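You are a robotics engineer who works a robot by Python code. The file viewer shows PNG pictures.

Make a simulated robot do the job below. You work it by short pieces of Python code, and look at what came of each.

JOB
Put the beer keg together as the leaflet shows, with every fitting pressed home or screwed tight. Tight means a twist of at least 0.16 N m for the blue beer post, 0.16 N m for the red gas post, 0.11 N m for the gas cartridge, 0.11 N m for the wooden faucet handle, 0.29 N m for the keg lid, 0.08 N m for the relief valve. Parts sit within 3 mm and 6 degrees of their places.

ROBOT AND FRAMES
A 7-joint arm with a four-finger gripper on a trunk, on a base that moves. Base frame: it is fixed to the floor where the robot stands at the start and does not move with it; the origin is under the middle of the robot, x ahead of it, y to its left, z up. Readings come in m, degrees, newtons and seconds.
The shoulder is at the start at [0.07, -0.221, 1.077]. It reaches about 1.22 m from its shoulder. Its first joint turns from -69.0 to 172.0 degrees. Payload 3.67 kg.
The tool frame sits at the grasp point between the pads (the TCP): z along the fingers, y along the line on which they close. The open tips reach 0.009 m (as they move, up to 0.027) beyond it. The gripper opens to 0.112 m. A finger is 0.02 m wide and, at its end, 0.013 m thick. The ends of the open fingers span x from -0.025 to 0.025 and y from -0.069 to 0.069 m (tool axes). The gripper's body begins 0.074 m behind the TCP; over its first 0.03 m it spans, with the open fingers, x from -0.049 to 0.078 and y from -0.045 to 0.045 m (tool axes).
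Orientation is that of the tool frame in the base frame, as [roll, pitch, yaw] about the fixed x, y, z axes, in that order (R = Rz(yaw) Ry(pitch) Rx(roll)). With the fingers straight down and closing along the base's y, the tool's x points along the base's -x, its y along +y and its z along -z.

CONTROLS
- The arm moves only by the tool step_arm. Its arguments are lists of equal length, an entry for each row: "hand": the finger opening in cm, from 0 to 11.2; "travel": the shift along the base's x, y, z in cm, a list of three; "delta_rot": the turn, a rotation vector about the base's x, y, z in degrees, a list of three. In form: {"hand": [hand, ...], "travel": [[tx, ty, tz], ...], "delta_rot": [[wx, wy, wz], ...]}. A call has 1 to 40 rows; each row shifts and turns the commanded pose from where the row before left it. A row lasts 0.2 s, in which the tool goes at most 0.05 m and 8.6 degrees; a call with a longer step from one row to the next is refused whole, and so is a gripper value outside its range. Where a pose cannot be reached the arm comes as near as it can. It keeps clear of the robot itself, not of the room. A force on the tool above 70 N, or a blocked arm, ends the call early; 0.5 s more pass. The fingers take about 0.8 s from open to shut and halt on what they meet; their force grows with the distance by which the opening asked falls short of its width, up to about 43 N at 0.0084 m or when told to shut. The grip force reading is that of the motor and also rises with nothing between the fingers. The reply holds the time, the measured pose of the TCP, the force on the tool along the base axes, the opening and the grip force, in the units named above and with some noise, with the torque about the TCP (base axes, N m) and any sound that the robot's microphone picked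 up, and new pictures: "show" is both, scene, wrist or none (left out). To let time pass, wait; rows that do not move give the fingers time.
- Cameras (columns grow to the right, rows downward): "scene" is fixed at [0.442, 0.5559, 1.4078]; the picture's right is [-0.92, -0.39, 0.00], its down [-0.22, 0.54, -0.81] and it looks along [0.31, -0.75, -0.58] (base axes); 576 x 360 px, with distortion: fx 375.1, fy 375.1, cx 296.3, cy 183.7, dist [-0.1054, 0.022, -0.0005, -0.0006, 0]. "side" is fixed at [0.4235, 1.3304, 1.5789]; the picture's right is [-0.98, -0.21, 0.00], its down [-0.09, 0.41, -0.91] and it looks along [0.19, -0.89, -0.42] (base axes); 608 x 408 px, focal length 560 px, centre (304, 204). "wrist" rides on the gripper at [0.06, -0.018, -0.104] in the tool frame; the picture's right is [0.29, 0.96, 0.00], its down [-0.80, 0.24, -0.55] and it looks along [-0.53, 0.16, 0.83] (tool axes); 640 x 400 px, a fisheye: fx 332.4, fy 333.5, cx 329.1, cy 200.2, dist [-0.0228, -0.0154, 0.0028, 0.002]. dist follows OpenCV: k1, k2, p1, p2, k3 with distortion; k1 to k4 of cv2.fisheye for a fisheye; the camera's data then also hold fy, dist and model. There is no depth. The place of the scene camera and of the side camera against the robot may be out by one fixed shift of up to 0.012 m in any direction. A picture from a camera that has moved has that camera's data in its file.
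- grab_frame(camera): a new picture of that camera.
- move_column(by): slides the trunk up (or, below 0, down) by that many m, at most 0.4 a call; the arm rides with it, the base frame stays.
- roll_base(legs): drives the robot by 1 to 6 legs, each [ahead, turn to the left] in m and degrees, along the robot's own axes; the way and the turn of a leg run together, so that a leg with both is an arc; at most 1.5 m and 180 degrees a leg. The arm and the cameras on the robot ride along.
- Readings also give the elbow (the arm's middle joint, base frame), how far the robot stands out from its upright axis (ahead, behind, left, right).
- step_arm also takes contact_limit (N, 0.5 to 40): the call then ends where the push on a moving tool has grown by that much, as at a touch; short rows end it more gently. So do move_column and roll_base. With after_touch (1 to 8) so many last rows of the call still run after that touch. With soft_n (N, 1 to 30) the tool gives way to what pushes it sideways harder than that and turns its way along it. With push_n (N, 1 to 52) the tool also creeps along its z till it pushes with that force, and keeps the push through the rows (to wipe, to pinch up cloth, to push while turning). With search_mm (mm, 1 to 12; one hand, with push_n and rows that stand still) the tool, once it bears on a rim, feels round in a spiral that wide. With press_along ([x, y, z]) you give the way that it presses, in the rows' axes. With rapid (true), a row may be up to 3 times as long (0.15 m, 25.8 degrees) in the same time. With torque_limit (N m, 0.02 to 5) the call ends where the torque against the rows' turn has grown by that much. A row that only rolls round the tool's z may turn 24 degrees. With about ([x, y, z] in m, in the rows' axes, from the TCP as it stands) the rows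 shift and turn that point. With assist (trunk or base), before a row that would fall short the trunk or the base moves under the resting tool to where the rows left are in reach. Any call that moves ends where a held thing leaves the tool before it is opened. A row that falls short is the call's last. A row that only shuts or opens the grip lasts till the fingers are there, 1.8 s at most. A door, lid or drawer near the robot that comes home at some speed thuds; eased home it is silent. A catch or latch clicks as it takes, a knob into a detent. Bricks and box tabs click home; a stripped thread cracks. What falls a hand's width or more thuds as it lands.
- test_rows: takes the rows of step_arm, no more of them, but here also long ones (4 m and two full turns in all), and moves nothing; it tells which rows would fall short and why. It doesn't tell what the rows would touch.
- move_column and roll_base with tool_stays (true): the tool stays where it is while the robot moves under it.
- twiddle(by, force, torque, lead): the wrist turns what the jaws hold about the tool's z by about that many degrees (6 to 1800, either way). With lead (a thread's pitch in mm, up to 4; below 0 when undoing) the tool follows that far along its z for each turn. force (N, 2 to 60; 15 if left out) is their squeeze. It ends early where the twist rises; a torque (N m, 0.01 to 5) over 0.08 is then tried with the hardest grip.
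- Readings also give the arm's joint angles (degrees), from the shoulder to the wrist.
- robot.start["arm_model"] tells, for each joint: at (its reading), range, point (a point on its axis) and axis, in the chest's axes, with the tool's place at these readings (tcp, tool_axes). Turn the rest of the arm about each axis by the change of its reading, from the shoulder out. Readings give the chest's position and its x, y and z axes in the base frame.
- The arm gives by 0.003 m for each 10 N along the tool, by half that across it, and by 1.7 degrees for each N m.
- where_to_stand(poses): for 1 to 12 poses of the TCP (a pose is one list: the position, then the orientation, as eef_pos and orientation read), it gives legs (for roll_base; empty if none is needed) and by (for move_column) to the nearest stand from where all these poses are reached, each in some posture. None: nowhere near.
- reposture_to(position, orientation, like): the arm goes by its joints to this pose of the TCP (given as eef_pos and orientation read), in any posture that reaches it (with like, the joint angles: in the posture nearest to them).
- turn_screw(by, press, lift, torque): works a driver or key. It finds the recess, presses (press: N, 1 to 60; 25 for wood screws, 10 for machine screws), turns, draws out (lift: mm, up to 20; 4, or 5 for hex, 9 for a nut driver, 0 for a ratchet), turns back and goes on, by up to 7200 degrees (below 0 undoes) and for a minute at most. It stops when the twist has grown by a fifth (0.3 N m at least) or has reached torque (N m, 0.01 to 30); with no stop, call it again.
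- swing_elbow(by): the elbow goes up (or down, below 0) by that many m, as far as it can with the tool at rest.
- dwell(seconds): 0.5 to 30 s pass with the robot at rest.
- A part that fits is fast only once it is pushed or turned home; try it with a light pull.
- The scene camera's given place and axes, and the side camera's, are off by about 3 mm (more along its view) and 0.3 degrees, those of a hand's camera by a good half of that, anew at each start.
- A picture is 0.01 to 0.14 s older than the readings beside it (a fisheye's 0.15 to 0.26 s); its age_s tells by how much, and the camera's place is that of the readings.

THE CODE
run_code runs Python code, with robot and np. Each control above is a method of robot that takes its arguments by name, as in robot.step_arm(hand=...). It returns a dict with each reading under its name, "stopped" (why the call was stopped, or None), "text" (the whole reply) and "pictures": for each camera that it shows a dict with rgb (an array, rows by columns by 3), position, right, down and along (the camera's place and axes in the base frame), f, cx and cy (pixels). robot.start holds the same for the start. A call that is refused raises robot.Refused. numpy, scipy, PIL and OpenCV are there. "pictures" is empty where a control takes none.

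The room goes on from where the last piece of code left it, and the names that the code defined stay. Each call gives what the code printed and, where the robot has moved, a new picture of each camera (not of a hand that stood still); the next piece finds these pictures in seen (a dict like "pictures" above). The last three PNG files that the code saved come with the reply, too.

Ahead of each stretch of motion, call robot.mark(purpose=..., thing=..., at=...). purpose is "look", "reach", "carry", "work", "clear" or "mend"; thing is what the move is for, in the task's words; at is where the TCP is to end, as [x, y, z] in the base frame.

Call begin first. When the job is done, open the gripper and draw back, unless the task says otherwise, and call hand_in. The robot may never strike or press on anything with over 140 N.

Request:
begin()

```text
The code runs in /workdir/runs/start0.
time: 0.0
eef_pos: [0.4259, -0.5977, 1.0814]
orientation: [180.0, -0.1, -180.0]
wrist_force: [0.0, -0.3, 0.3]
torque: [0.01, 0.01, 0.03]
opening: 0.112
grip_force: 0.1
joint angles: [169.6, 4.0, -48.8, 119.9, 6.8, -50.4, -53.1]
elbow: [0.1858, -0.2842, 1.5838]
trunk travel left (down, up): [-0.525, 0.315]
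robot x, y, heading: [0.0045, -0.0015, -0.0]
stands out: [0.494, 0.28, 0.3, 0.676]
chest position: [0.0, -0.001, 1.077]
chest axes: [[1.0, 0.0, -0.0001], [0.0, 1.0, 0.0004], [0.0001, -0.0004, 1.0]]
at 0 s; pictures: scene, wrist, side
```

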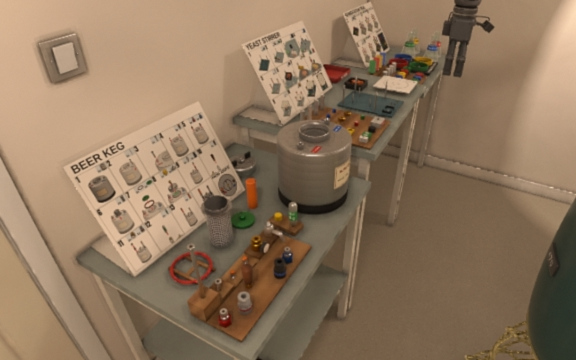

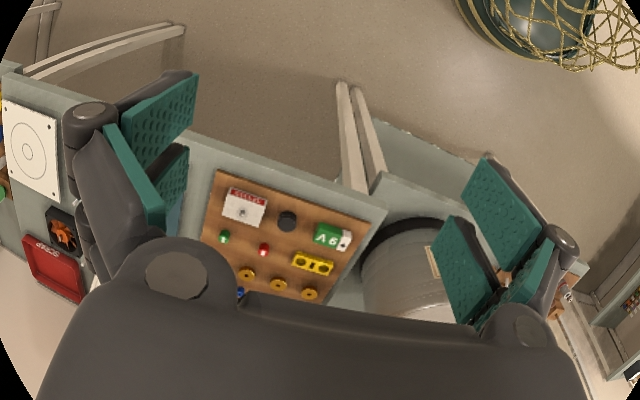

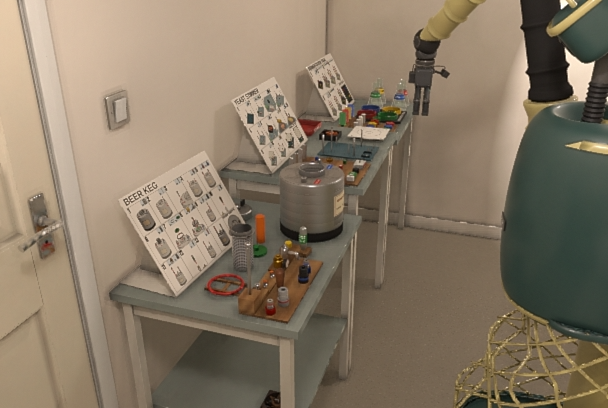

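```python
from PIL import Image
import cv2, os
print(os.getcwd())
print({k:(v if k not in('pictures',) else None) for k,v in robot.start.items()})
P=robot.start['pictures']
for k,v in P.items():
    print(k,{a:(b if a!='rgb' else b.shape) for a,b in v.items()})
def crop(img,x0,y0,x1,y1,s,name):
    im=Image.fromarray(img[y0:y1,x0:x1]).resize(((x1-x0)*s,(y1-y0)*s),Image.LANCZOS); im.save(name)
crop(P['scene']['rgb'],55,90,255,285,5,'a.png')
crop(P['scene']['rgb'],155,105,375,350,5,'b.png')
crop(P['side']['rgb'],110,140,370,340,5,'c.png')
```

```text
/workdir/runs/start0
{'stopped': None, 'text': 'time: 0.0\neef_pos: [0.4259, -0.5977, 1.0814]\norientation: [180.0, -0.1, -180.0]\nwrist_force: [0.0, -0.3, 0.3]\ntorque: [0.01, 0.01, 0.03]\nopening: 0.112\ngrip_force: 0.1\njoint angles: [169.6, 4.0, -48.8, 119.9, 6.8, -50.4, -53.1]\nelbow: [0.1858, -0.2842, 1.5838]\ntrunk travel left (down, up): [-0.525, 0.315]\nrobot x, y, heading: [0.0045, -0.0015, -0.0]\nstands out: [0.494, 0.28, 0.3, 0.676]\nchest position: [0.0, -0.001, 1.077]\nchest axes: [[1.0, 0.0, -0.0001], [0.0, 1.0, 0.0004], [0.0001, -0.0004, 1.0]]', 'time': 0.0, 'eef_pos': [0.4259, -0.5977, 1.0814], 'orientation': [180.0, -0.1, -180.0], 'wrist_force': [0.0, -0.3, 0.3], 'torque': [0.01, 0.01, 0.03], 'opening': 0.112, 'grip_force': 0.1, 'joint angles': [169.6, 4.0, -48.8, 119.9, 6.8, -50.4, -53.1], 'elbow': [0.1858, -0.2842, 1.5838], 'trunk travel left (down, up)': [-0.525, 0.315], 'robot x, y, heading': [0.0045, -0.0015, -0.0], 'stands out': [0.494, 0.28, 0.3, 0.676], 'chest position': [0.0, -0.001, 1.077], 'chest axes': [[1.0, 0.0, -0.0001], [0.0, 1.0, 0.0004], [0.0001, -0.0004, 1.0]], 'pictures': None, 'arm_model': {'at': [169.6, 4.02, -48.82, 119.95, 6.79, -50.35, -53.06], 'range': [[-66.0, 170.0], [-23.0, 147.0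], [-147.0, 147.0], [2.0, 144.0], [-164.0, 164.0], [-115.0, 115.0], [-172.0, 172.0]], 'point': [[0.0699, -0.1357, 0.0002], [0.0699, -0.221, 0.0002], [0.098, -0.2319, 0.1533], [0.1869, -0.2847, 0.5042], [0.2753, -0.3952, 0.4342], [0.4265, -0.5962, 0.2262], [0.4265, -0.5962, 0.1712]], 'axis': [[0.0, -1.0, 0.0004], [0.9836, -0.0001, -0.1805], [0.1801, -0.0697, 0.9812], [0.7486, 0.6568, -0.0907], [0.463, -0.6158, -0.6375], [-0.7995, -0.6007, -0.0004], [0.0008, -0.0004, -1.0]], 'slides': [False, False, False, False, False, False, False], 'tcp': [0.4266, -0.5963, 0.0047], 'tool_axes': [[-1.0, 0.0004, -0.0008], [0.0004, 1.0, -0.0004], [0.0008, -0.0004, -1.0]]}}
scene {'position': array([0.442 , 0.5559, 1.4078]), 'right': array([-0.9222, -0.3867,  0.    ]), 'down': array([-0.2246,  0.5357, -0.814 ]), 'along': array([ 0.3148, -0.7506, -0.5809]), 'f': 375.1, 'cx': 296.3, 'cy': 183.7, 'fy': 375.1, 'dist': array([-0.1054,  0.022 , -0.0005, -0.0006,  0.    ]), 'model': 'radial', 'age_s': 0.077, 'rgb': (360, 576, 3)}
wrist {'position': array([ 0.3668, -0.614 ,  1.184 ]), 'right': array([-2.878e-01,  9.577e-01, -3.000e-04]), 'down': array([0.7965, 0.2396, 0.5552]), 'along': array([ 0.5318,  0.1596, -0.8317]), 'f': 332.4, 'cx': 329.1, 'cy': 200.2, 'fy': 333.5, 'dist': array([-0.0228, -0.0154,  0.0028,  0.002 ]), 'model': 'fisheye', 'age_s': 0.217, 'rgb': (400, 640, 3)}
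side {'position': array([0.4235, 1.3304, 1.5789]), 'right': array([-0.9773, -0.2117,  0.    ]), 'down': array([-0.0884,  0.4082, -0.9086]), 'along': array([ 0.1923, -0.888 , -0.4177]), 'f': 560.5, 'cx': 304.0, 'cy': 204.0, 'age_s': 0.055, 'rgb': (408, 608, 3)}
at 0 s; pictures: a.png, b.png, c.png
```

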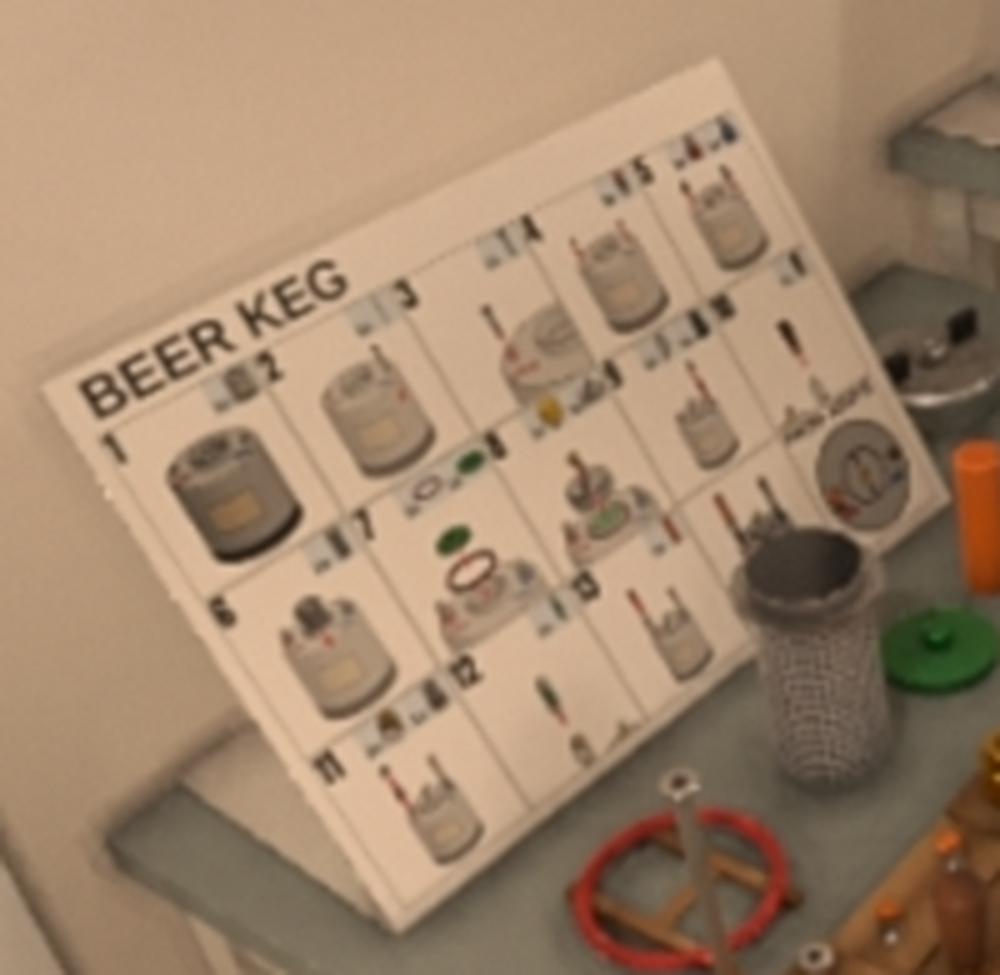

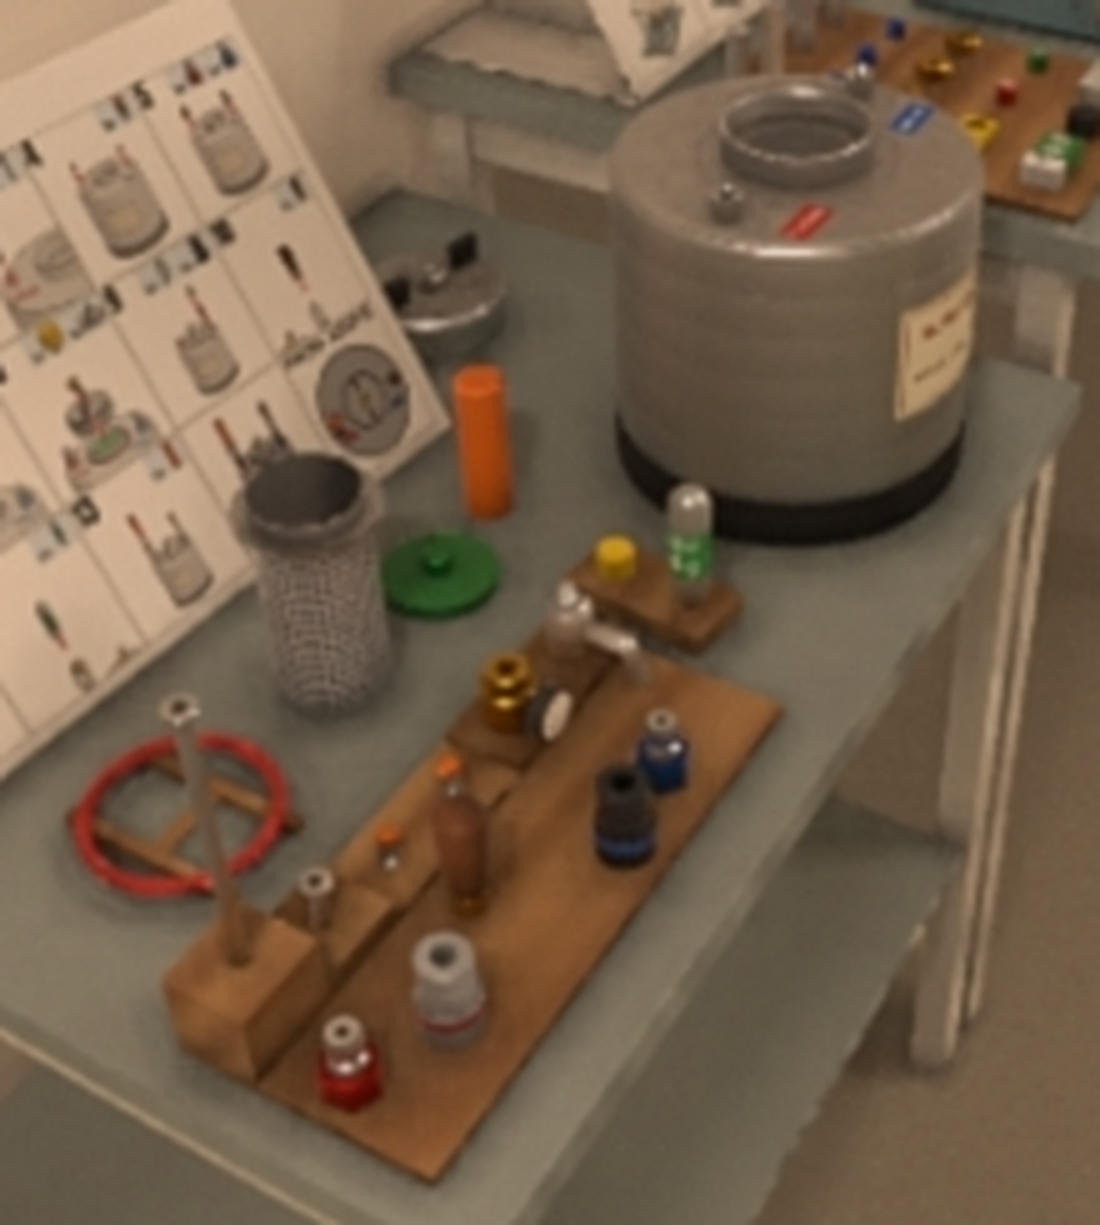

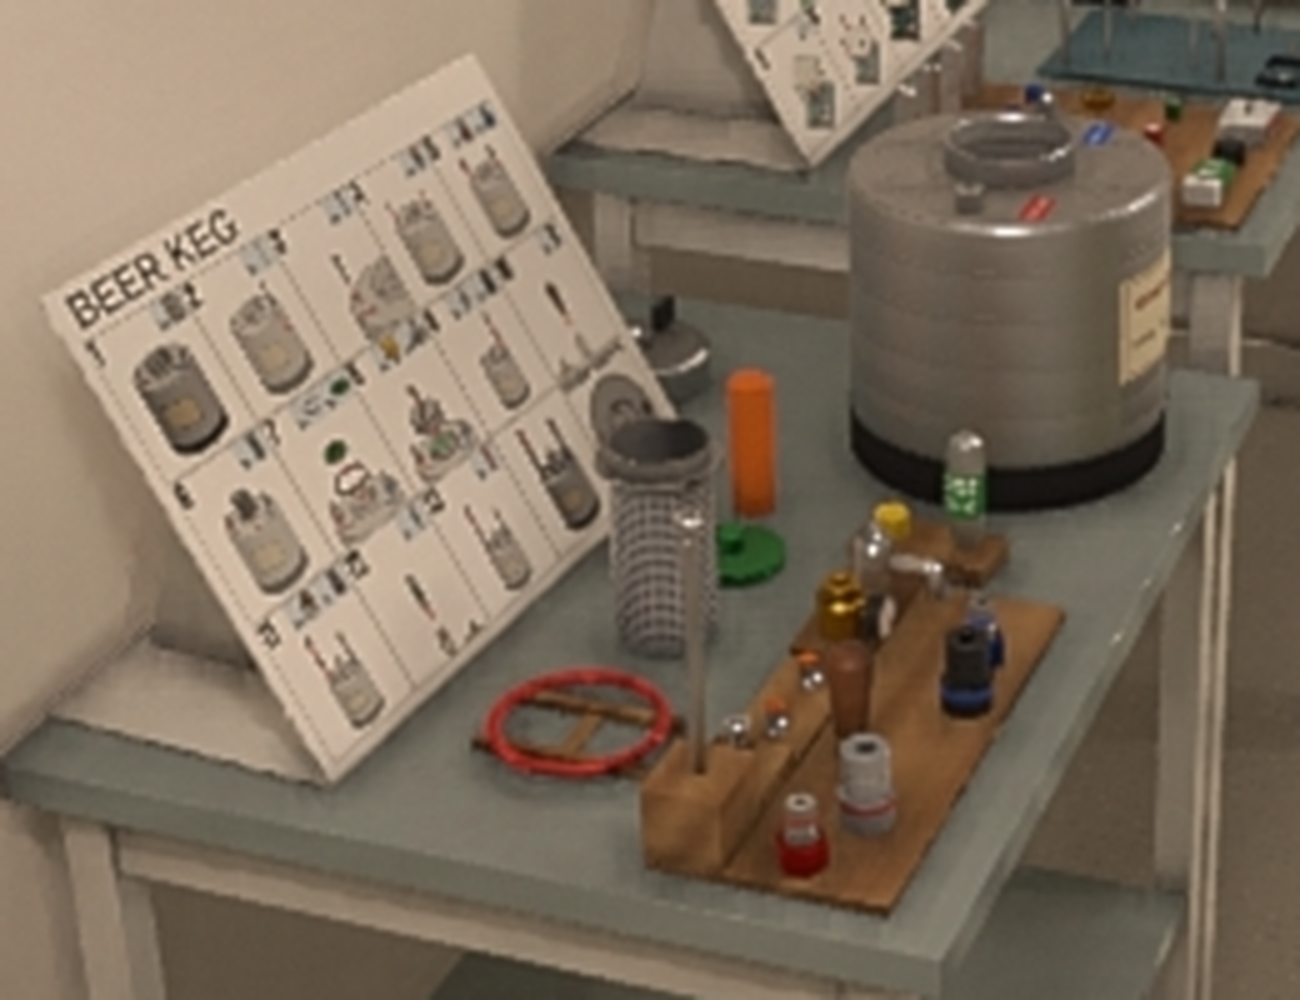

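```python
import time
def cam_R(c): return np.array([c['right'],c['down'],c['along']],float)
def cam_K(c): return np.array([[c['f'],0,c['cx']],[0,c.get('fy',c['f']),c['cy']],[0,0,1.]])
def project(c,X):
    X=np.atleast_2d(np.array(X,float)); R=cam_R(c)
    Y=(X-np.array(c['position']))@R.T
    m=c.get('model')
    fx=c['f']; fy=c.get('fy',fx)
    if m=='fisheye':
        r=np.hypot(Y[:,0],Y[:,1]); th=np.arctan2(r,Y[:,2]); k=c['dist']
        td=th*(1+k[0]*th**2+k[1]*th**4+k[2]*th**6+k[3]*th**8)
        s=td/np.maximum(r,1e-12)
        return np.c_[fx*Y[:,0]*s+c['cx'],fy*Y[:,1]*s+c['cy']]
    x=Y[:,0]/Y[:,2]; y=Y[:,1]/Y[:,2]
    if m=='radial':
        k1,k2,p1,p2,k3=c['dist']; r2=x*x+y*y; d=1+k1*r2+k2*r2*r2+k3*r2**3
        x,y=x*d+2*p1*x*y+p2*(r2+2*x*x), y*d+p1*(r2+2*y*y)+2*p2*x*y
    return np.c_[fx*x+c['cx'],fy*y+c['cy']]
def ray(c,uv):
    u,v=uv; m=c.get('model'); fx=c['f']; fy=c.get('fy',fx)
    x=(u-c['cx'])/fx; y=(v-c['cy'])/fy
    if m=='fisheye':
        td=np.hypot(x,y); k=c['dist']; th=td
        for _ in range(30):
            f=th*(1+k[0]*th**2+k[1]*th**4+k[2]*th**6+k[3]*th**8)-td
            df=1+3*k[0]*th**2+5*k[1]*th**4+7*k[2]*th**6+9*k[3]*th**8
            th-=f/df
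        d=np.array([np.sin(th)*x/max(td,1e-12),np.sin(th)*y/max(td,1e-12),np.cos(th)])
    elif m=='radial':
        p=cv2.undistortPointsIter(np.array([[[u,v]]],float),cam_K(c),np.array(c['dist'],float),None,None,(cv2.TERM_CRITERIA_COUNT,50,0))[0,0]
        d=np.array([p[0],p[1],1.])
    else: d=np.array([x,y,1.])
    d=cam_R(c).T@d
    return np.array(c['position'],float), d/np.linalg.norm(d)
def tri(obs):
    A=np.zeros((3,3)); b=np.zeros(3)
    for c,uv in obs:
        o,d=ray(c,uv); M=np.eye(3)-np.outer(d,d); A+=M; b+=M@o
    X=np.linalg.solve(A,b)
    return X,[np.round(project(c,X)[0]-uv,1) for c,uv in obs]
def onz(c,uv,z):
    o,d=ray(c,uv); return o+d*(z-o[2])/d[2]
def avg(cam,n=8):
    ims=[]
    for i in range(n):
        r=robot.grab_frame(camera=cam)
        c=r['pictures'][cam]; ims.append(c['rgb'].astype(np.float32))
    c=dict(c); c['rgb']=np.clip(np.mean(ims,0)+.5,0,255).astype(np.uint8); 
    return c
t0=time.time()
S0=avg('scene',12); D0=avg('side',12)
print(time.time()-t0)
r=robot.grab_frame(camera='scene'); print(r['text'])
from PIL import ImageDraw
def gcrop(c,x0,y0,x1,y1,s,name,step=10,pts=None,gamma=1.0):
    img=c['rgb'] if isinstance(c,dict) else c
    a=img[y0:y1,x0:x1]
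    if gamma!=1: a=(255*(a/255.)**gamma).astype(np.uint8)
    im=Image.fromarray(a).resize(((x1-x0)*s,(y1-y0)*s),Image.BICUBIC); d=ImageDraw.Draw(im)
    if step:
        for x in range((x0+step-1)//step*step,x1,step):
            X=(x-x0+.5)*s; d.line([X,0,X,6],fill=(0,255,255)); d.text((X-8,7),str(x),fill=(0,255,255))
            for y in range((y0+step-1)//step*step,y1,step):
                Y=(y-y0+.5)*s; d.point([X,Y],fill=(0,255,255)); d.point([X+1,Y],fill=(0,255,255))
        for y in range((y0+step-1)//step*step,y1,step):
            Y=(y-y0+.5)*s; d.line([0,Y,6,Y],fill=(0,255,255)); d.text((8,Y-5),str(y),fill=(0,255,255))
    if pts is not None:
        for p in pts:
            X=(p[0]-x0+.5)*s; Y=(p[1]-y0+.5)*s; d.ellipse([X-1.2,Y-1.2,X+1.2,Y+1.2],fill=(255,0,255))
    if name: im.save(name)
    return im
gcrop(S0,160,190,320,345,7,'a.png'); gcrop(D0,195,205,335,330,8,'b.png'); gcrop(S0,225,110,375,225,7,'c.png')
```

```text
9.289432048797607
taken
at 0 s; pictures: a.png, b.png, c.png
```

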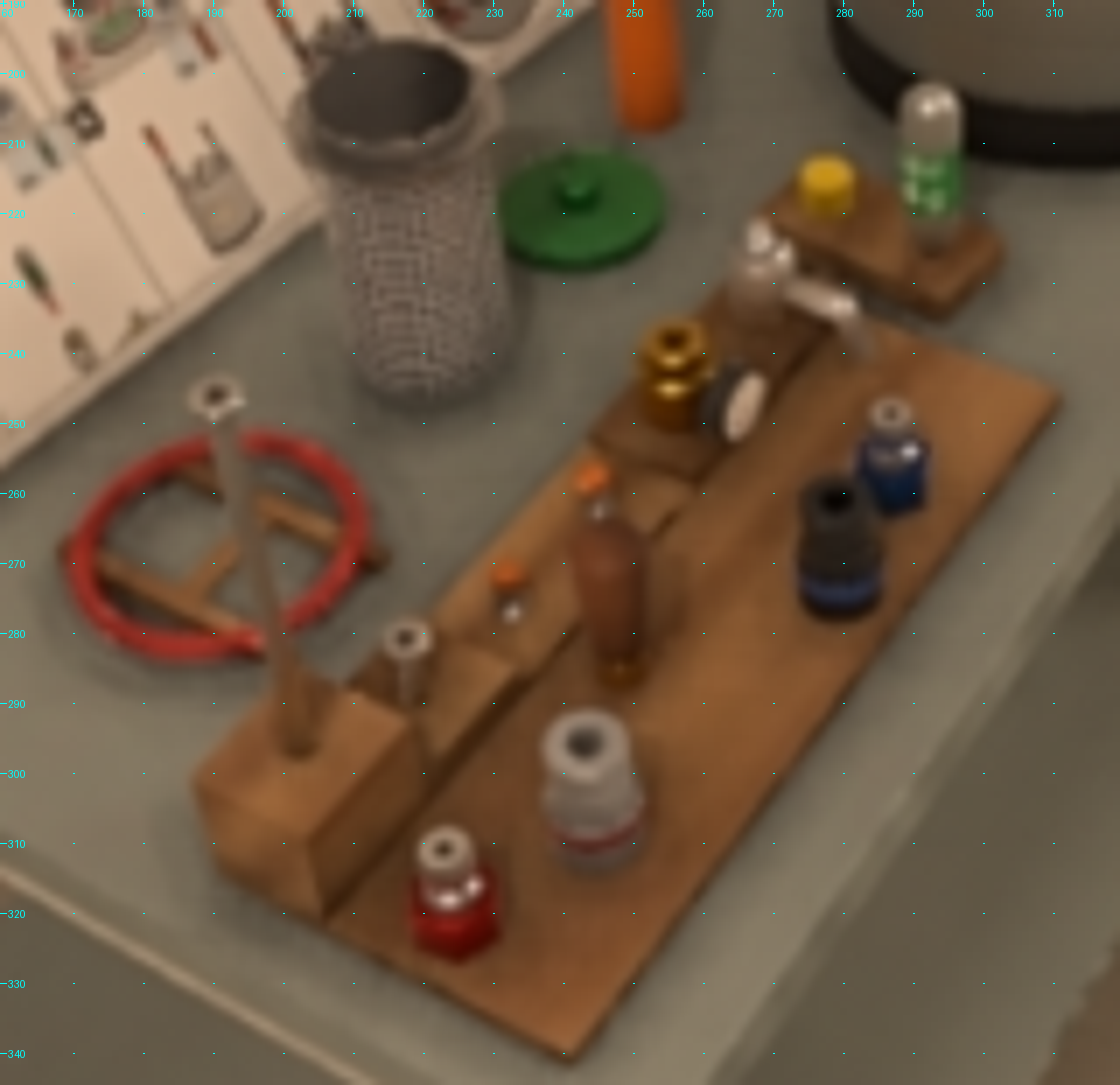

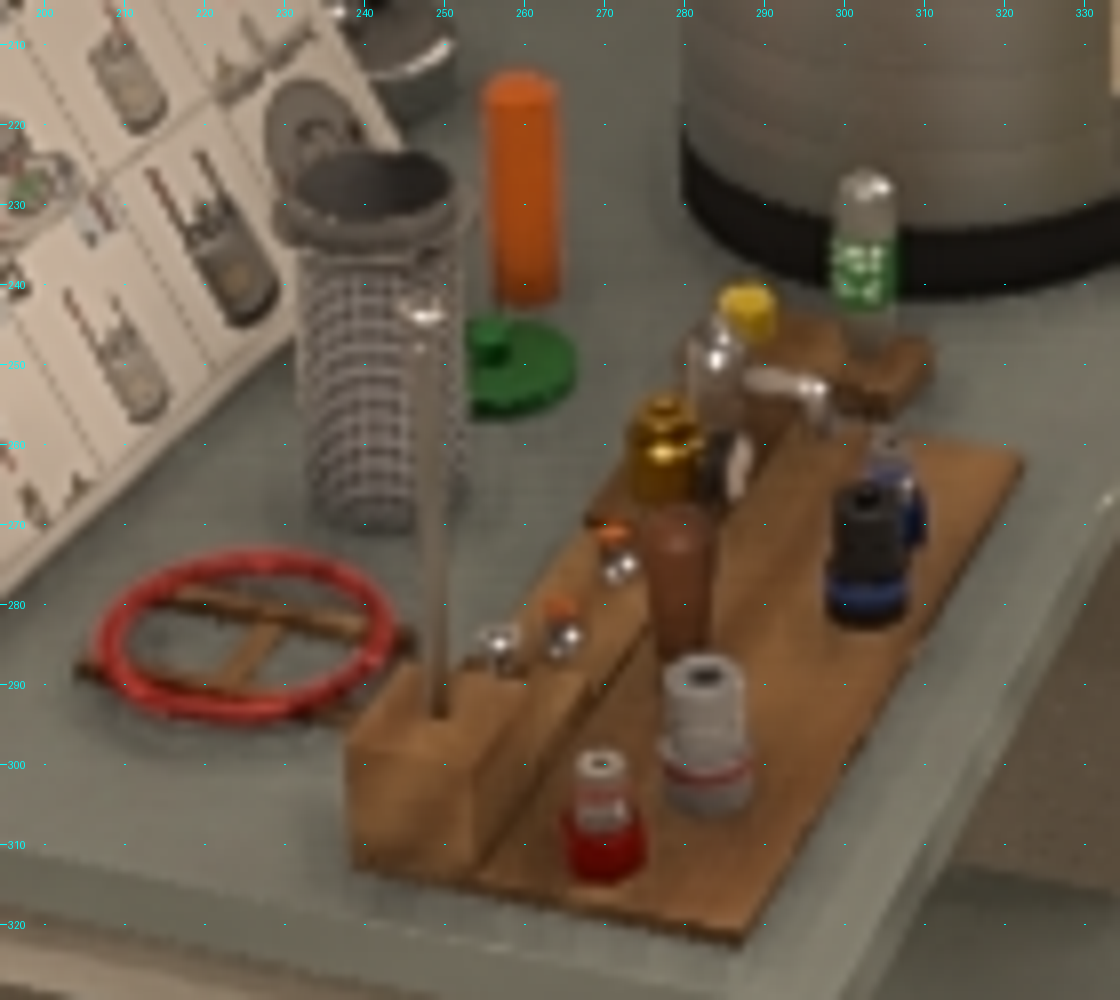

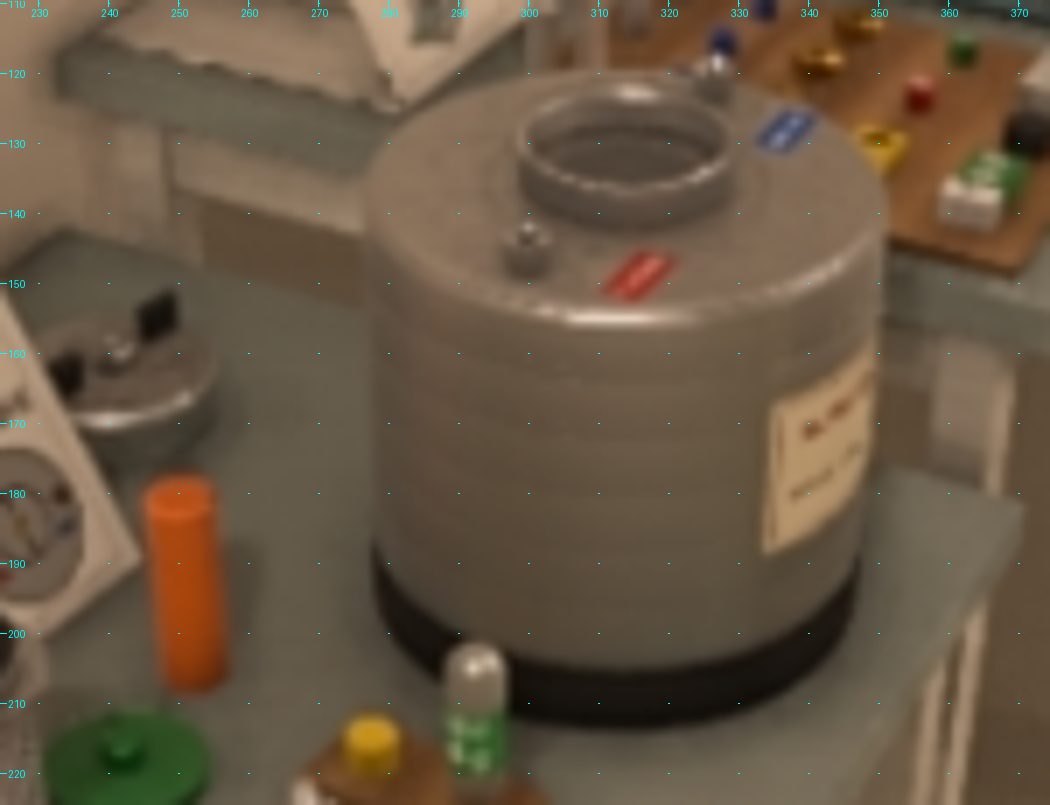

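```python
np.set_printoptions(precision=4,suppress=True,linewidth=160)
L={
'board_c1':((240.7,341.2),(287.2,322.2)),
'board_c2':((311,246.3),(322.3,261)),
'redpost':((222.8,310.8),(269.4,299.7)),
'greydisc':((243,295.6),(282.6,289)),
'blackdisc':((278.7,260.8),(302.5,266.6)),
'bluepost':((286.6,248.5),(305.8,259.7)),
'longtube':((190.3,246),(247.5,242.5)),
'longtube_hole':((202,296.5),(249.3,293.6)),
'shorttube':((217.3,280.8),(256.7,284)),
'pop1':((231.8,271.5),(264.5,280)),
'pop2':((244.1,257.5),(271.2,270.6)),
'handle':((246,266.5),(279.3,269.5)),
'reg':((255.6,238),(277.6,255)),
'yellow':((277.5,214.3),(287.8,241.5)),
'cart':((292.5,203),(302.7,226.5)),
'orange':((250.3,180.6),(259.5,215.3)),
'green':((241.8,215.8),(255.5,245.5)),
'hop':((215.2,202.7),(241.2,228)),
'ring':((190.5,267.5),(225.2,283.8)),
'gasstud':((299.8,142.5),(303.7,177.7)),
'beerstud':((326.7,118.5),(318.6,159.8)),
'neck':((313.6,129.5),(311.8,167.6)),
'leaf_tl':((63,166.5),(118.2,199)),
'leaf_tr':((198.2,101.3),(204.2,150.4)),
'leaf_bl':((134.6,276.6),(176,296.6)),
'tab_c':((370.7,182.3),(361.8,216)),
}
X={}
for k,(a,b) in L.items():
    X[k],e=tri([(S0,a),(D0,b)]); print(k,X[k],e)
gcrop(D0,230,145,370,250,8,'a.png')
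```

```text
board_c1 [0.7064 0.2161 0.7249] [array([-0.6, -0.4]), array([0.6, 0.3])]
board_c2 [ 0.6709 -0.0793  0.7352] [array([-1. , -0.6]), array([0.9, 0.4])]
redpost [0.7575 0.1916 0.7676] [array([-0.9, -0.7]), array([0.8, 0.5])]
greydisc [0.7349 0.1463 0.7739] [array([-0.7, -0.5]), array([0.6, 0.4])]
blackdisc [0.7072 0.031  0.7765] [array([-0.8, -0.6]), array([0.7, 0.4])]
bluepost [ 0.7081 -0.0154  0.7719] [array([-0.7, -0.5]), array([0.6, 0.4])]
longtube [0.8128 0.1798 0.9188] [array([-0.7, -0.8]), array([0.6, 0.6])]
longtube_hole [0.8142 0.1803 0.7705] [array([-0.7, -0.6]), array([0.6, 0.5])]
shorttube [0.8094 0.1294 0.7677] [array([-0.8, -0.7]), array([0.8, 0.6])]
pop1 [0.8019 0.0827 0.7523] [array([-0.7, -0.6]), array([0.7, 0.5])]
pop2 [0.7961 0.0349 0.7543] [array([-0.7, -0.6]), array([0.6, 0.5])]
handle [0.7578 0.0888 0.7949] [array([-0.8, -0.7]), array([0.7, 0.5])]
reg [ 0.7898 -0.0143  0.7773] [array([-0.8, -0.7]), array([0.7, 0.5])]
yellow [ 0.7907 -0.1397  0.7543] [array([-0.7, -0.6]), array([0.7, 0.5])]
cart [ 0.7412 -0.1277  0.8172] [array([-0.8, -0.6]), array([0.7, 0.5])]
orange [ 0.8903 -0.1787  0.8141] [array([-0.7, -0.9]), array([0.7, 0.8])]
green [ 0.883  -0.1051  0.747 ] [array([-1., -1.]), array([0.9, 0.9])]
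hop [ 0.8973 -0.0202  0.8488] [array([-0.6, -0.7]), array([0.6, 0.6])]
ring [0.9099 0.0978 0.7341] [array([-0.9, -0.9]), array([0.8, 0.7])]
gasstud [ 0.7619 -0.2296  0.9335] [array([-0.1, -0.1]), array([0.1, 0.1])]
beerstud [ 0.7463 -0.3956  0.9323] [array([-0.4, -0.5]), array([0.4, 0.4])]
neck [ 0.75   -0.2975  0.9416] [array([-0.3, -0.3]), array([0.3, 0.3])]
leaf_tl [1.1716 0.1403 0.9825] [array([-0.6, -1.3]), array([0.5, 1.1])]
leaf_tr [ 1.0962 -0.2679  0.9814] [array([-0.4, -1. ]), array([0.4, 0.9])]
leaf_bl [1.0246 0.1689 0.7226] [array([-0.8, -0.9]), array([0.8, 0.8])]
tab_c [ 0.5965 -0.4134  0.7328] [array([-0.1, -0. ]), array([0.1, 0.1])]
at 0 s; pictures: a.png
```

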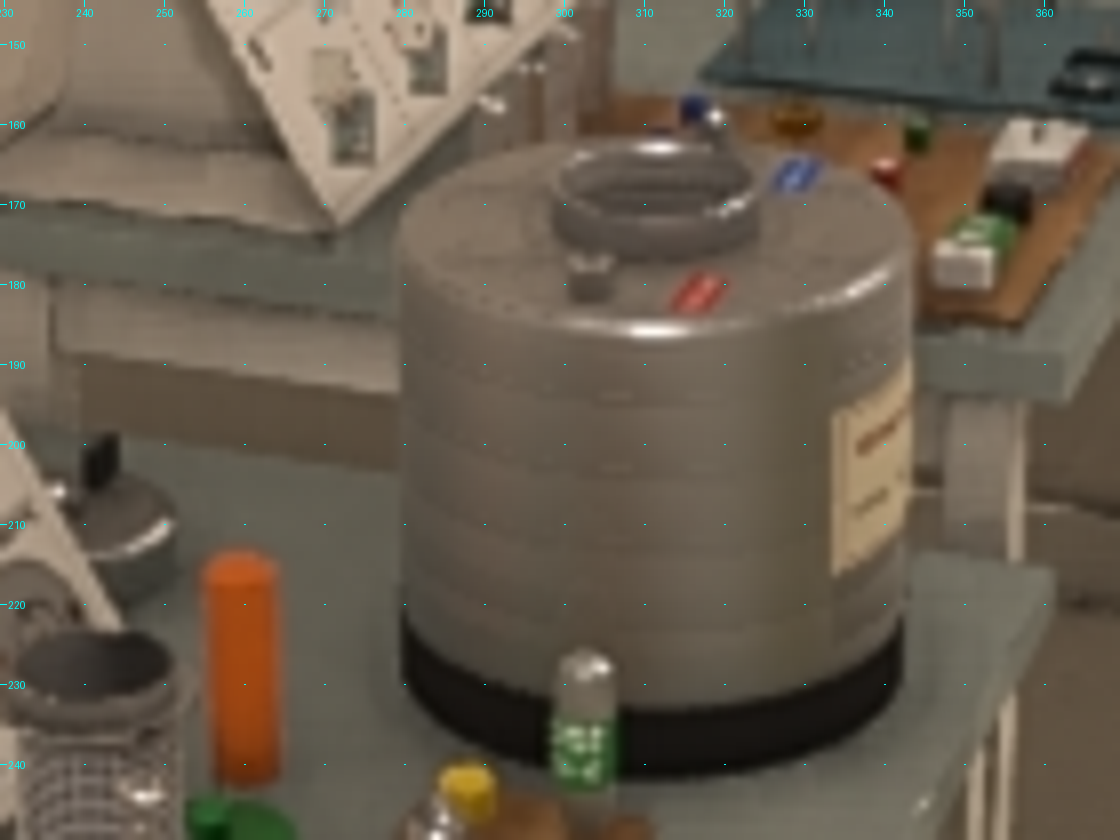

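```python
tl,tr,bl=X['leaf_tl'],X['leaf_tr'],X['leaf_bl']
def rect(c,tl,tr,bl,W=1500,u0=0,u1=1,v0=0,v1=1,interp=cv2.INTER_CUBIC):
    w=np.linalg.norm(tr-tl)*(u1-u0); h=np.linalg.norm(bl-tl)*(v1-v0); H=int(W*h/w)
    uu,vv=np.meshgrid(np.linspace(u0,u1,W),np.linspace(v0,v1,H))
    Pn=tl+uu[...,None]*(tr-tl)+vv[...,None]*(bl-tl)
    p=project(c,Pn.reshape(-1,3)).reshape(H,W,2).astype(np.float32)
    return cv2.remap(c['rgb'],p[...,0],p[...,1],interp)
a=rect(S0,tl,tr,bl); 
a=cv2.addWeighted(a,2.0,cv2.GaussianBlur(a,(0,0),9),-1.0,0)
Image.fromarray(a).save('a.png')
b=rect(D0,tl,tr,bl); Image.fromarray(b).save('b.png')
print(np.linalg.norm(tr-tl),np.linalg.norm(bl-tl), np.degrees(np.arctan2(*(tr-tl)[[1,0]])))
```

```text
0.41513352962737676 0.29997369071318175 -100.47512883408686
at 0 s; pictures: a.png, b.png
```

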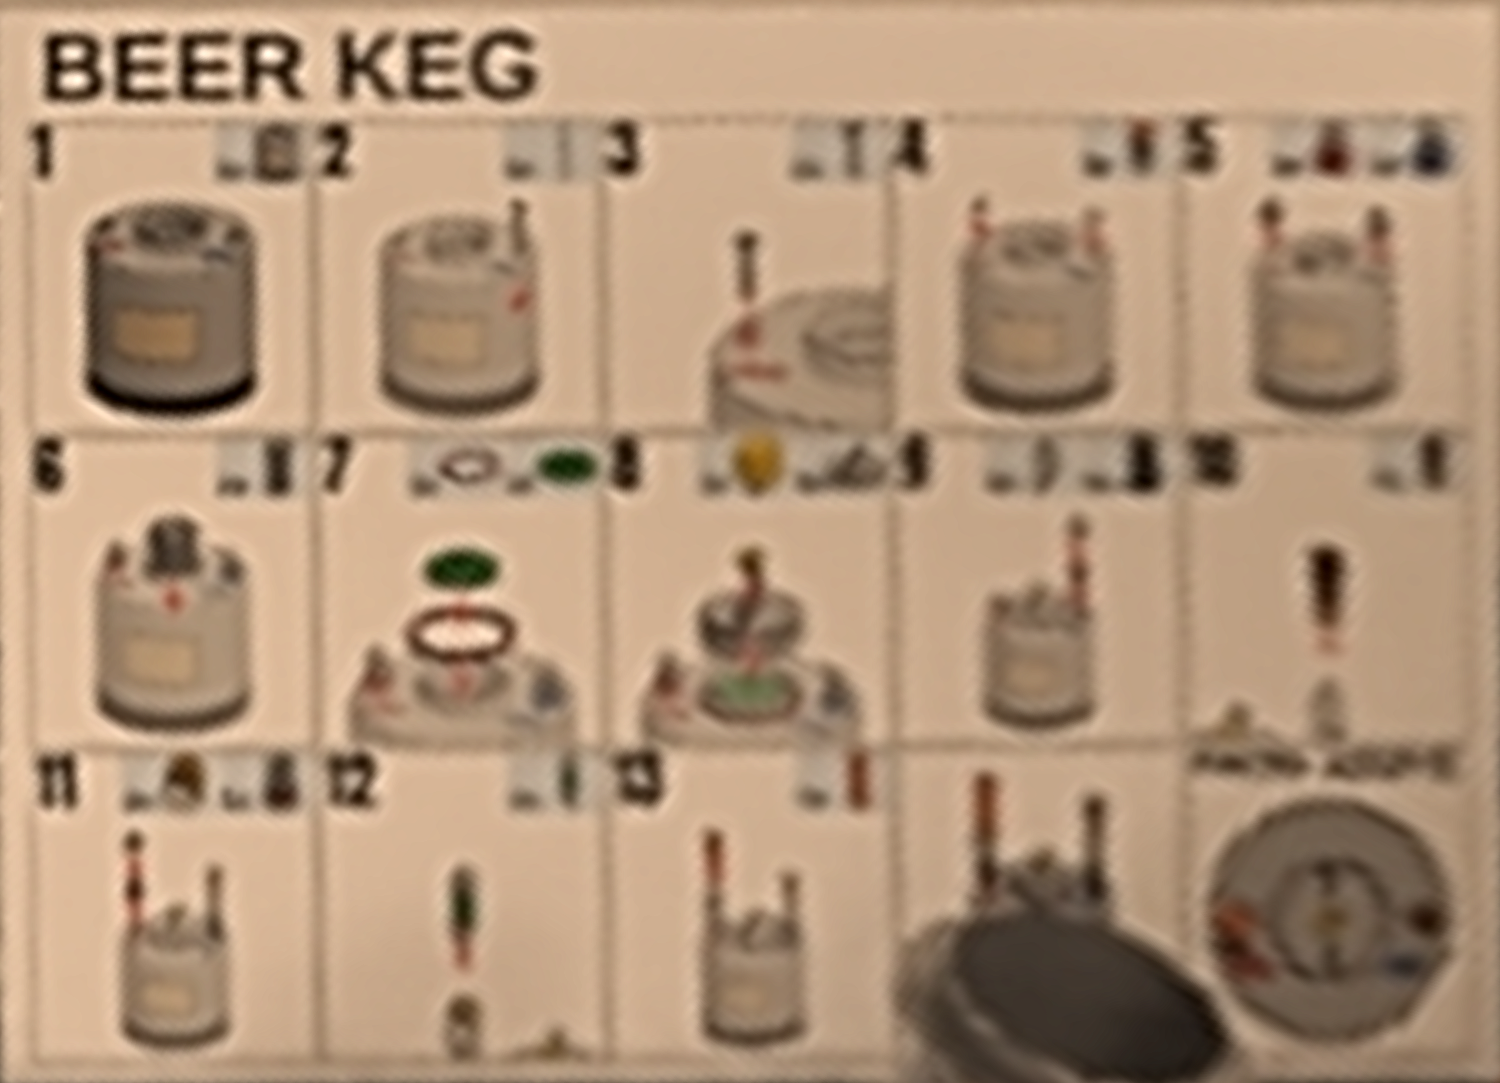

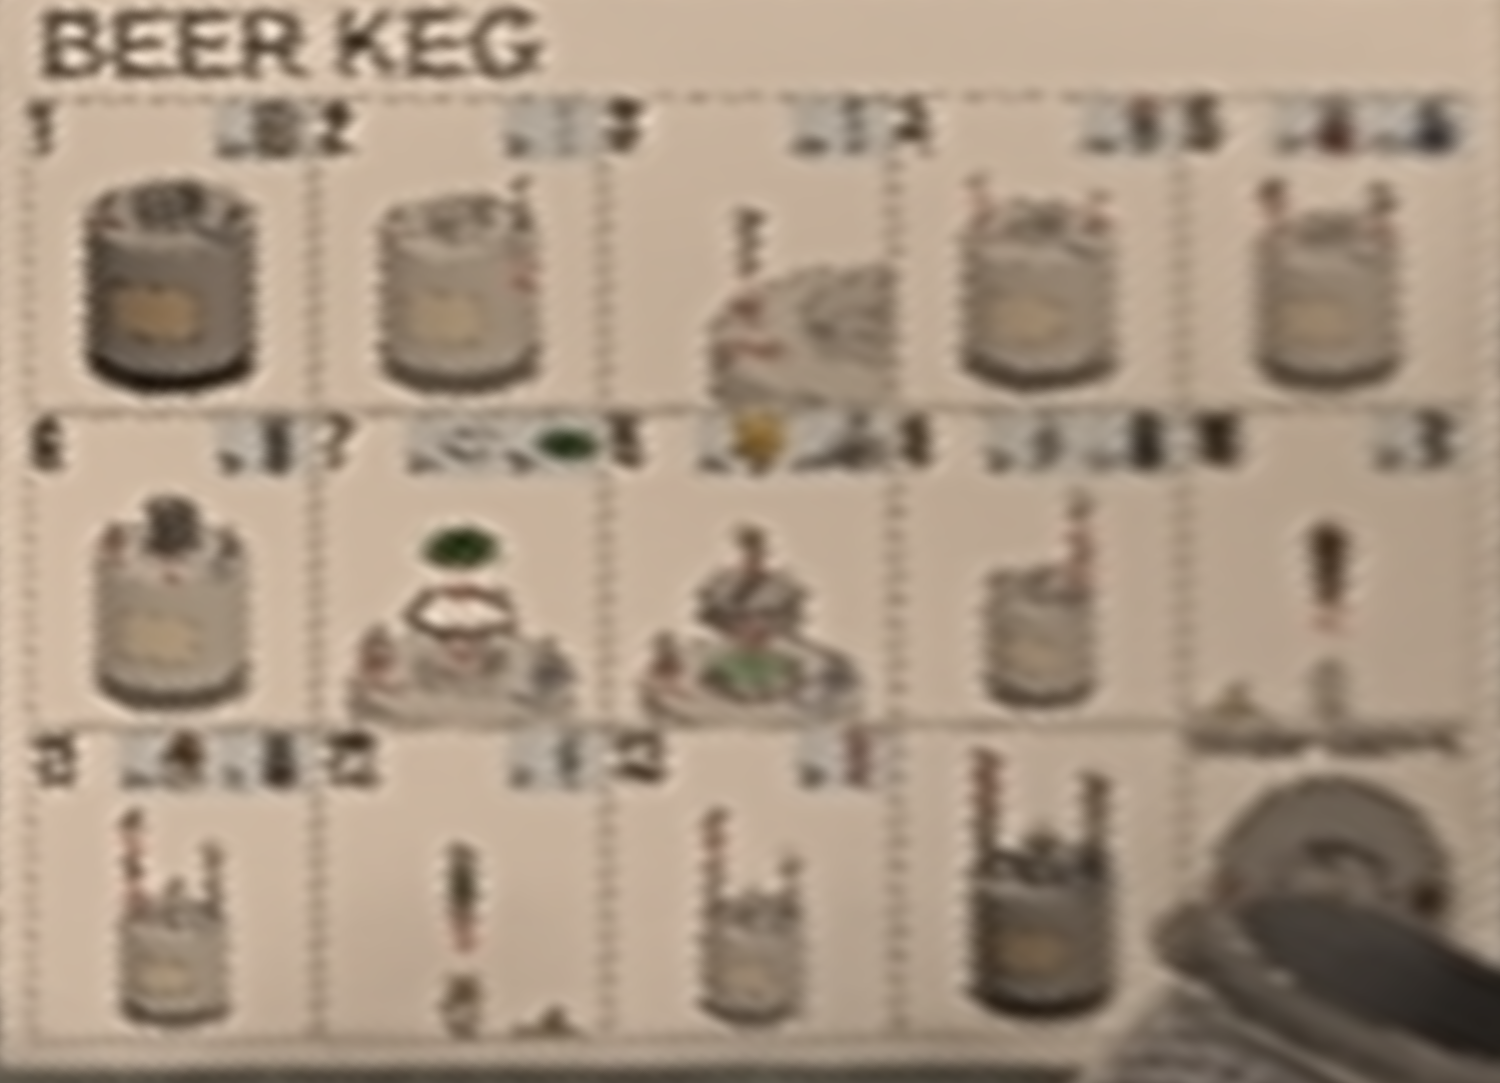

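```python
from scipy.spatial.transform import Rotation as Rot, Slerp
from scipy.interpolate import CubicSpline, PchipInterpolator
DOWN=np.diag([-1.,1,-1])
def Rz(a): return Rot.from_euler('z',a,degrees=True).as_matrix()
def Ry(a): return Rot.from_euler('y',a,degrees=True).as_matrix()
def Rx(a): return Rot.from_euler('x',a,degrees=True).as_matrix()
def RD(yaw,tilt=0): return Rz(yaw)@Ry(-tilt)@DOWN     # tilt>0: fingers point ahead
ST={'r':robot.start,'hand':11.2}
LOG=[]
def pose(r=None):
    r=r or ST['r']; return np.array(r['eef_pos'],float), Rot.from_euler('xyz',r['orientation'],degrees=True).as_matrix()
def yaw_of(R): 
    M=R@DOWN.T; return np.degrees(np.arctan2(M[1,0]-M[0,1],M[0,0]+M[1,1]))
def brief(r):
    p,R=pose(r)
    s=f"t={r['time']} p={p} yaw={yaw_of(R):.1f} z={R[:,2]} F={r['wrist_force']} T={r['torque']} open={r['opening']} grip={r['grip_force']} q={r['joint angles']} stopped={r['stopped']}"
    known=('time:','eef_pos','orientation','wrist_force','torque:','opening:','grip_force','joint angles','elbow','trunk travel','robot x','stands out','chest')
    ex=[l for l in r['text'].split('\n') if not l.startswith(known)]
    print(s, '|', ' | '.join(ex))
def upd(r,pr=True):
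    ST['r']=r; LOG.append({k:v for k,v in r.items() if k!='pictures'})
    if pr: brief(r)
    return r
def plan(wps,vmax=0.04,wmax=7.0,blend=0.04,start=None,hand0=None):
    # wps: list of (p,R,hand); corners rounded; eased start and end
    p0,R0=start or pose(); h0=ST['hand'] if hand0 is None else hand0
    Ps=[p0];Rs=[R0];Hs=[h0]
    for p,R,h in wps:
        Ps.append(np.array(p,float)); Rs.append(Rs[-1] if R is None else R); Hs.append(Hs[-1] if h is None else h)
    Ps=np.array(Ps); rot=Rot.from_matrix(np.array(Rs))
    seg=[max(np.linalg.norm(Ps[i+1]-Ps[i])/vmax,np.degrees((rot[i+1]*rot[i].inv()).magnitude())/wmax,1e-3) for i in range(len(Ps)-1)]
    s=np.r_[0,np.cumsum(seg)]; T=s[-1]; sl=Slerp(s,rot)
    def P(t):
        for i in range(1,len(s)-1):
            b=min(blend/vmax,seg[i-1]/2,seg[i]/2)
            if abs(t-s[i])<b:
                u=(t-s[i]+b)/(2*b); A=Ps[i]+(Ps[i-1]-Ps[i])*b/seg[i-1]; B=Ps[i]+(Ps[i+1]-Ps[i])*b/seg[i]
                return (1-u)**2*A+2*u*(1-u)*Ps[i]+u*u*B
        return np.array([np.interp(t,s,Ps[:,k]) for k in range(3)])
    n=int(np.ceil(T+1.5)); 
    w=np.ones(n); 
    if n>=5: w[0]=w[-1]=0.4; w[1]=w[-2]=0.85
    elif n>=3: w[0]=w[-1]=0.55
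    ts=np.cumsum(w)/w.sum()*T; ts[-1]=T
    rows={'hand':[],'travel':[],'delta_rot':[]}; pp=Ps[0]; rp=rot[0]
    for t in ts:
        p=P(t); r=sl(min(t,T))
        rows['travel'].append(((p-pp)*100).tolist()); rows['delta_rot'].append(np.degrees((r*rp.inv()).as_rotvec()).tolist())
        rows['hand'].append(float(np.interp(t,s,Hs))); pp=p; rp=r
    return rows
def run(rows,pr=True,**kw):
    n=len(rows['hand']); r=None
    for i in range(0,n,40):
        r=robot.step_arm(**{k:v[i:i+40] for k,v in rows.items()},**kw); ST['hand']=rows['hand'][min(n,i+40)-1]
        upd(r,pr)
        if r['stopped']: break
    return r
def go(wps,vmax=0.04,wmax=7.0,blend=0.04,**kw): return run(plan(wps,vmax,wmax,blend),**kw)
def snap(n=3,cam='wrist'):
    c=avg(cam,n); c['tcp']=pose(); c['open']=ST['r']['opening']; return c
rows=plan([((0.69,-0.31,1.04),RD(0),None)])
print(robot.test_rows(**rows)['text'])
robot.mark(purpose='look',thing='keg top, on the way to the long dip tube',at=[0.69,-0.31,1.04])
r=run(rows)
W={}
W['keg1']=snap(4)
gcrop(W['keg1'],0,0,640,400,2,'a.png',step=40)
```

```text
every row is in reach
t=3.0 p=[ 0.6903 -0.3105  1.039 ] yaw=0.0 z=[-0.0017  0.     -1.    ] F=[-0.5, 0.4, -0.3] T=[0.03, 0.0, -0.01] open=0.112 grip=0.0 q=[152.8, -13.8, -22.4, 107.2, 27.1, -54.4, -31.4] stopped=None | joints allow a turn about the tool's z of: [0.0, -210.0]
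at 3 s; pictures: scene, wrist, side, a.png
```

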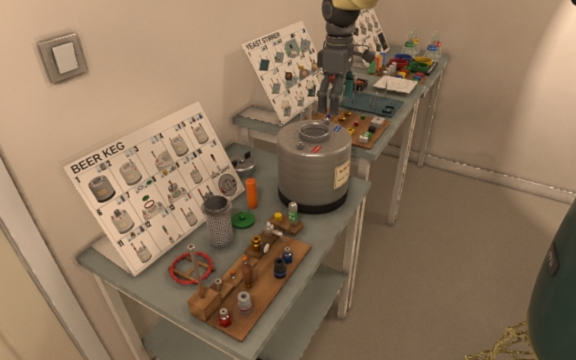

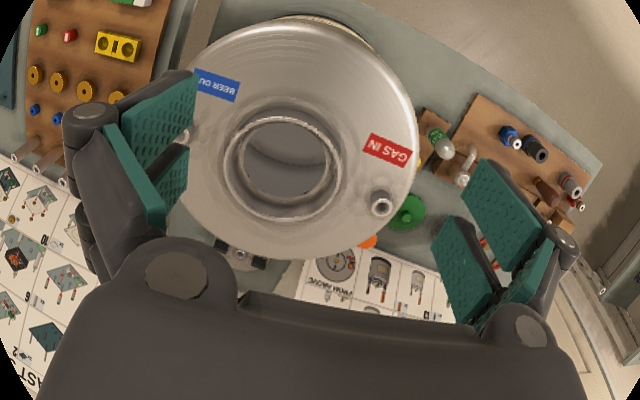

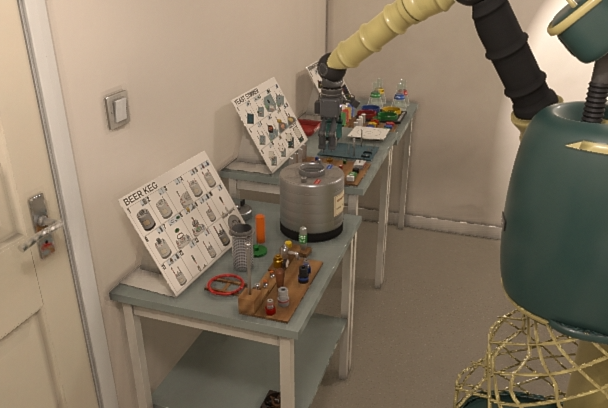

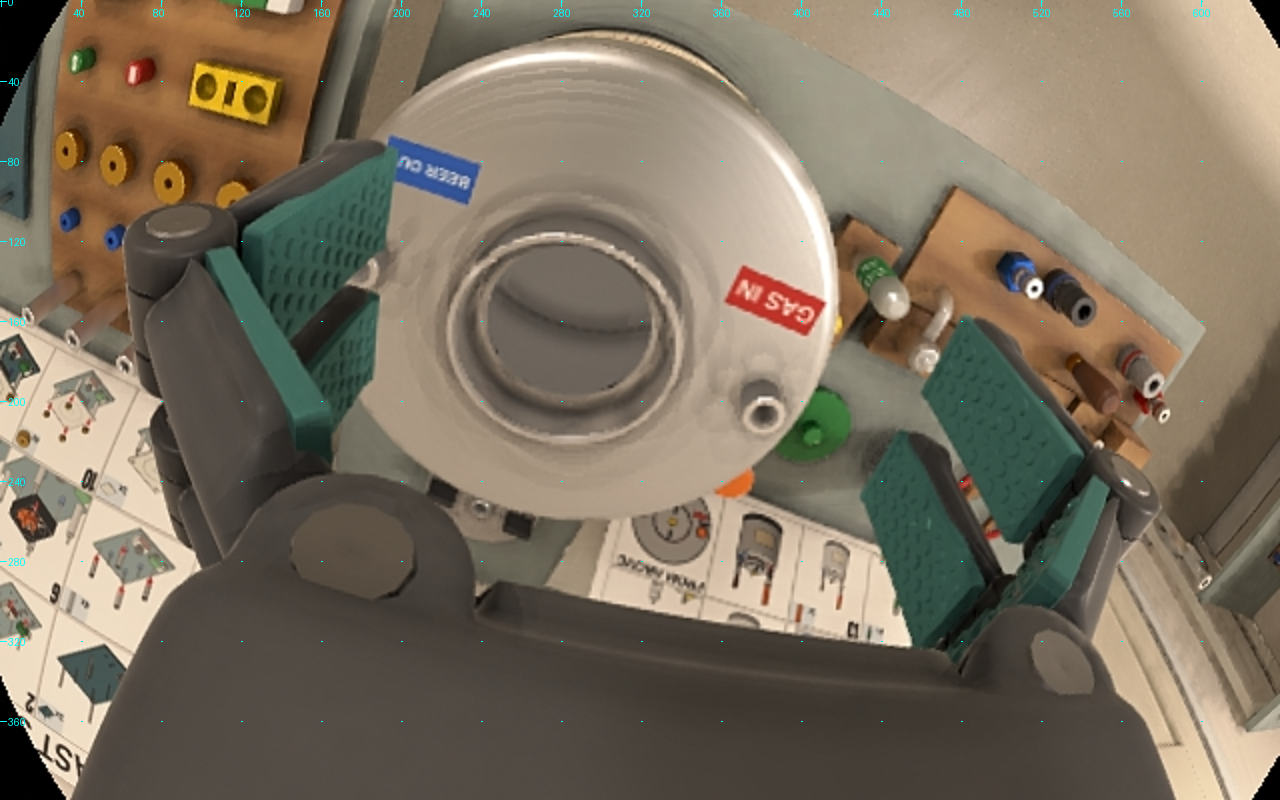

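```python
c=W['keg1']
p,R=c['tcp']
pts=[]
for x in(-.025,-.005,.005,.025):
    for y in (-.056,.056):
        for z in(0.009,-0.02):
            pts.append(project(c,p+R@np.array([x,y,z]))[0])
gcrop(c,420,140,600,340,5,'a.png',pts=pts,step=20); gcrop(c,50,60,230,260,5,'b.png',pts=pts,step=20)
gcrop(c,200,90,420,240,5,'c.png',step=20)
def trow(wps):
    p0,R0=pose(); rows={'hand':[],'travel':[],'delta_rot':[]}
    for p,R in wps:
        p=np.array(p,float); rows['hand'].append(ST['hand']); rows['travel'].append(((p-p0)*100).tolist()); rows['delta_rot'].append(np.degrees(Rot.from_matrix(R@R0.T).as_rotvec()).tolist()); p0,R0=p,R
    return robot.test_rows(**rows)['text']
for y in (0,-45,-90,45,90):
    print(y,trow([((0.81,0.18,1.0),RD(y)),((0.81,0.18,0.9),RD(y)),((0.81,0.18,1.12),RD(y)),((0.746,-0.396,1.12),RD(y))]))
    print(y,trow([((0.757,0.19,0.9),RD(y)),((0.757,0.19,0.75),RD(y))]))
    print(y,trow([((0.76,-0.23,1.2),RD(y)),((0.76,-0.23,0.93),RD(y))]))
```

```text
0 every row is in reach
0 every row is in reach
0 every row is in reach
-45 every row is in reach
-45 every row is in reach
-45 every row is in reach
-90 every row is in reach
-90 every row is in reach
-90 every row is in reach
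45 every row is in reach
45 every row is in reach
45 every row is in reach
90 every row is in reach
90 every row is in reach
90 every row is in reach
at 3 s; pictures: scene, wrist, side, a.png, b.png, c.png
```

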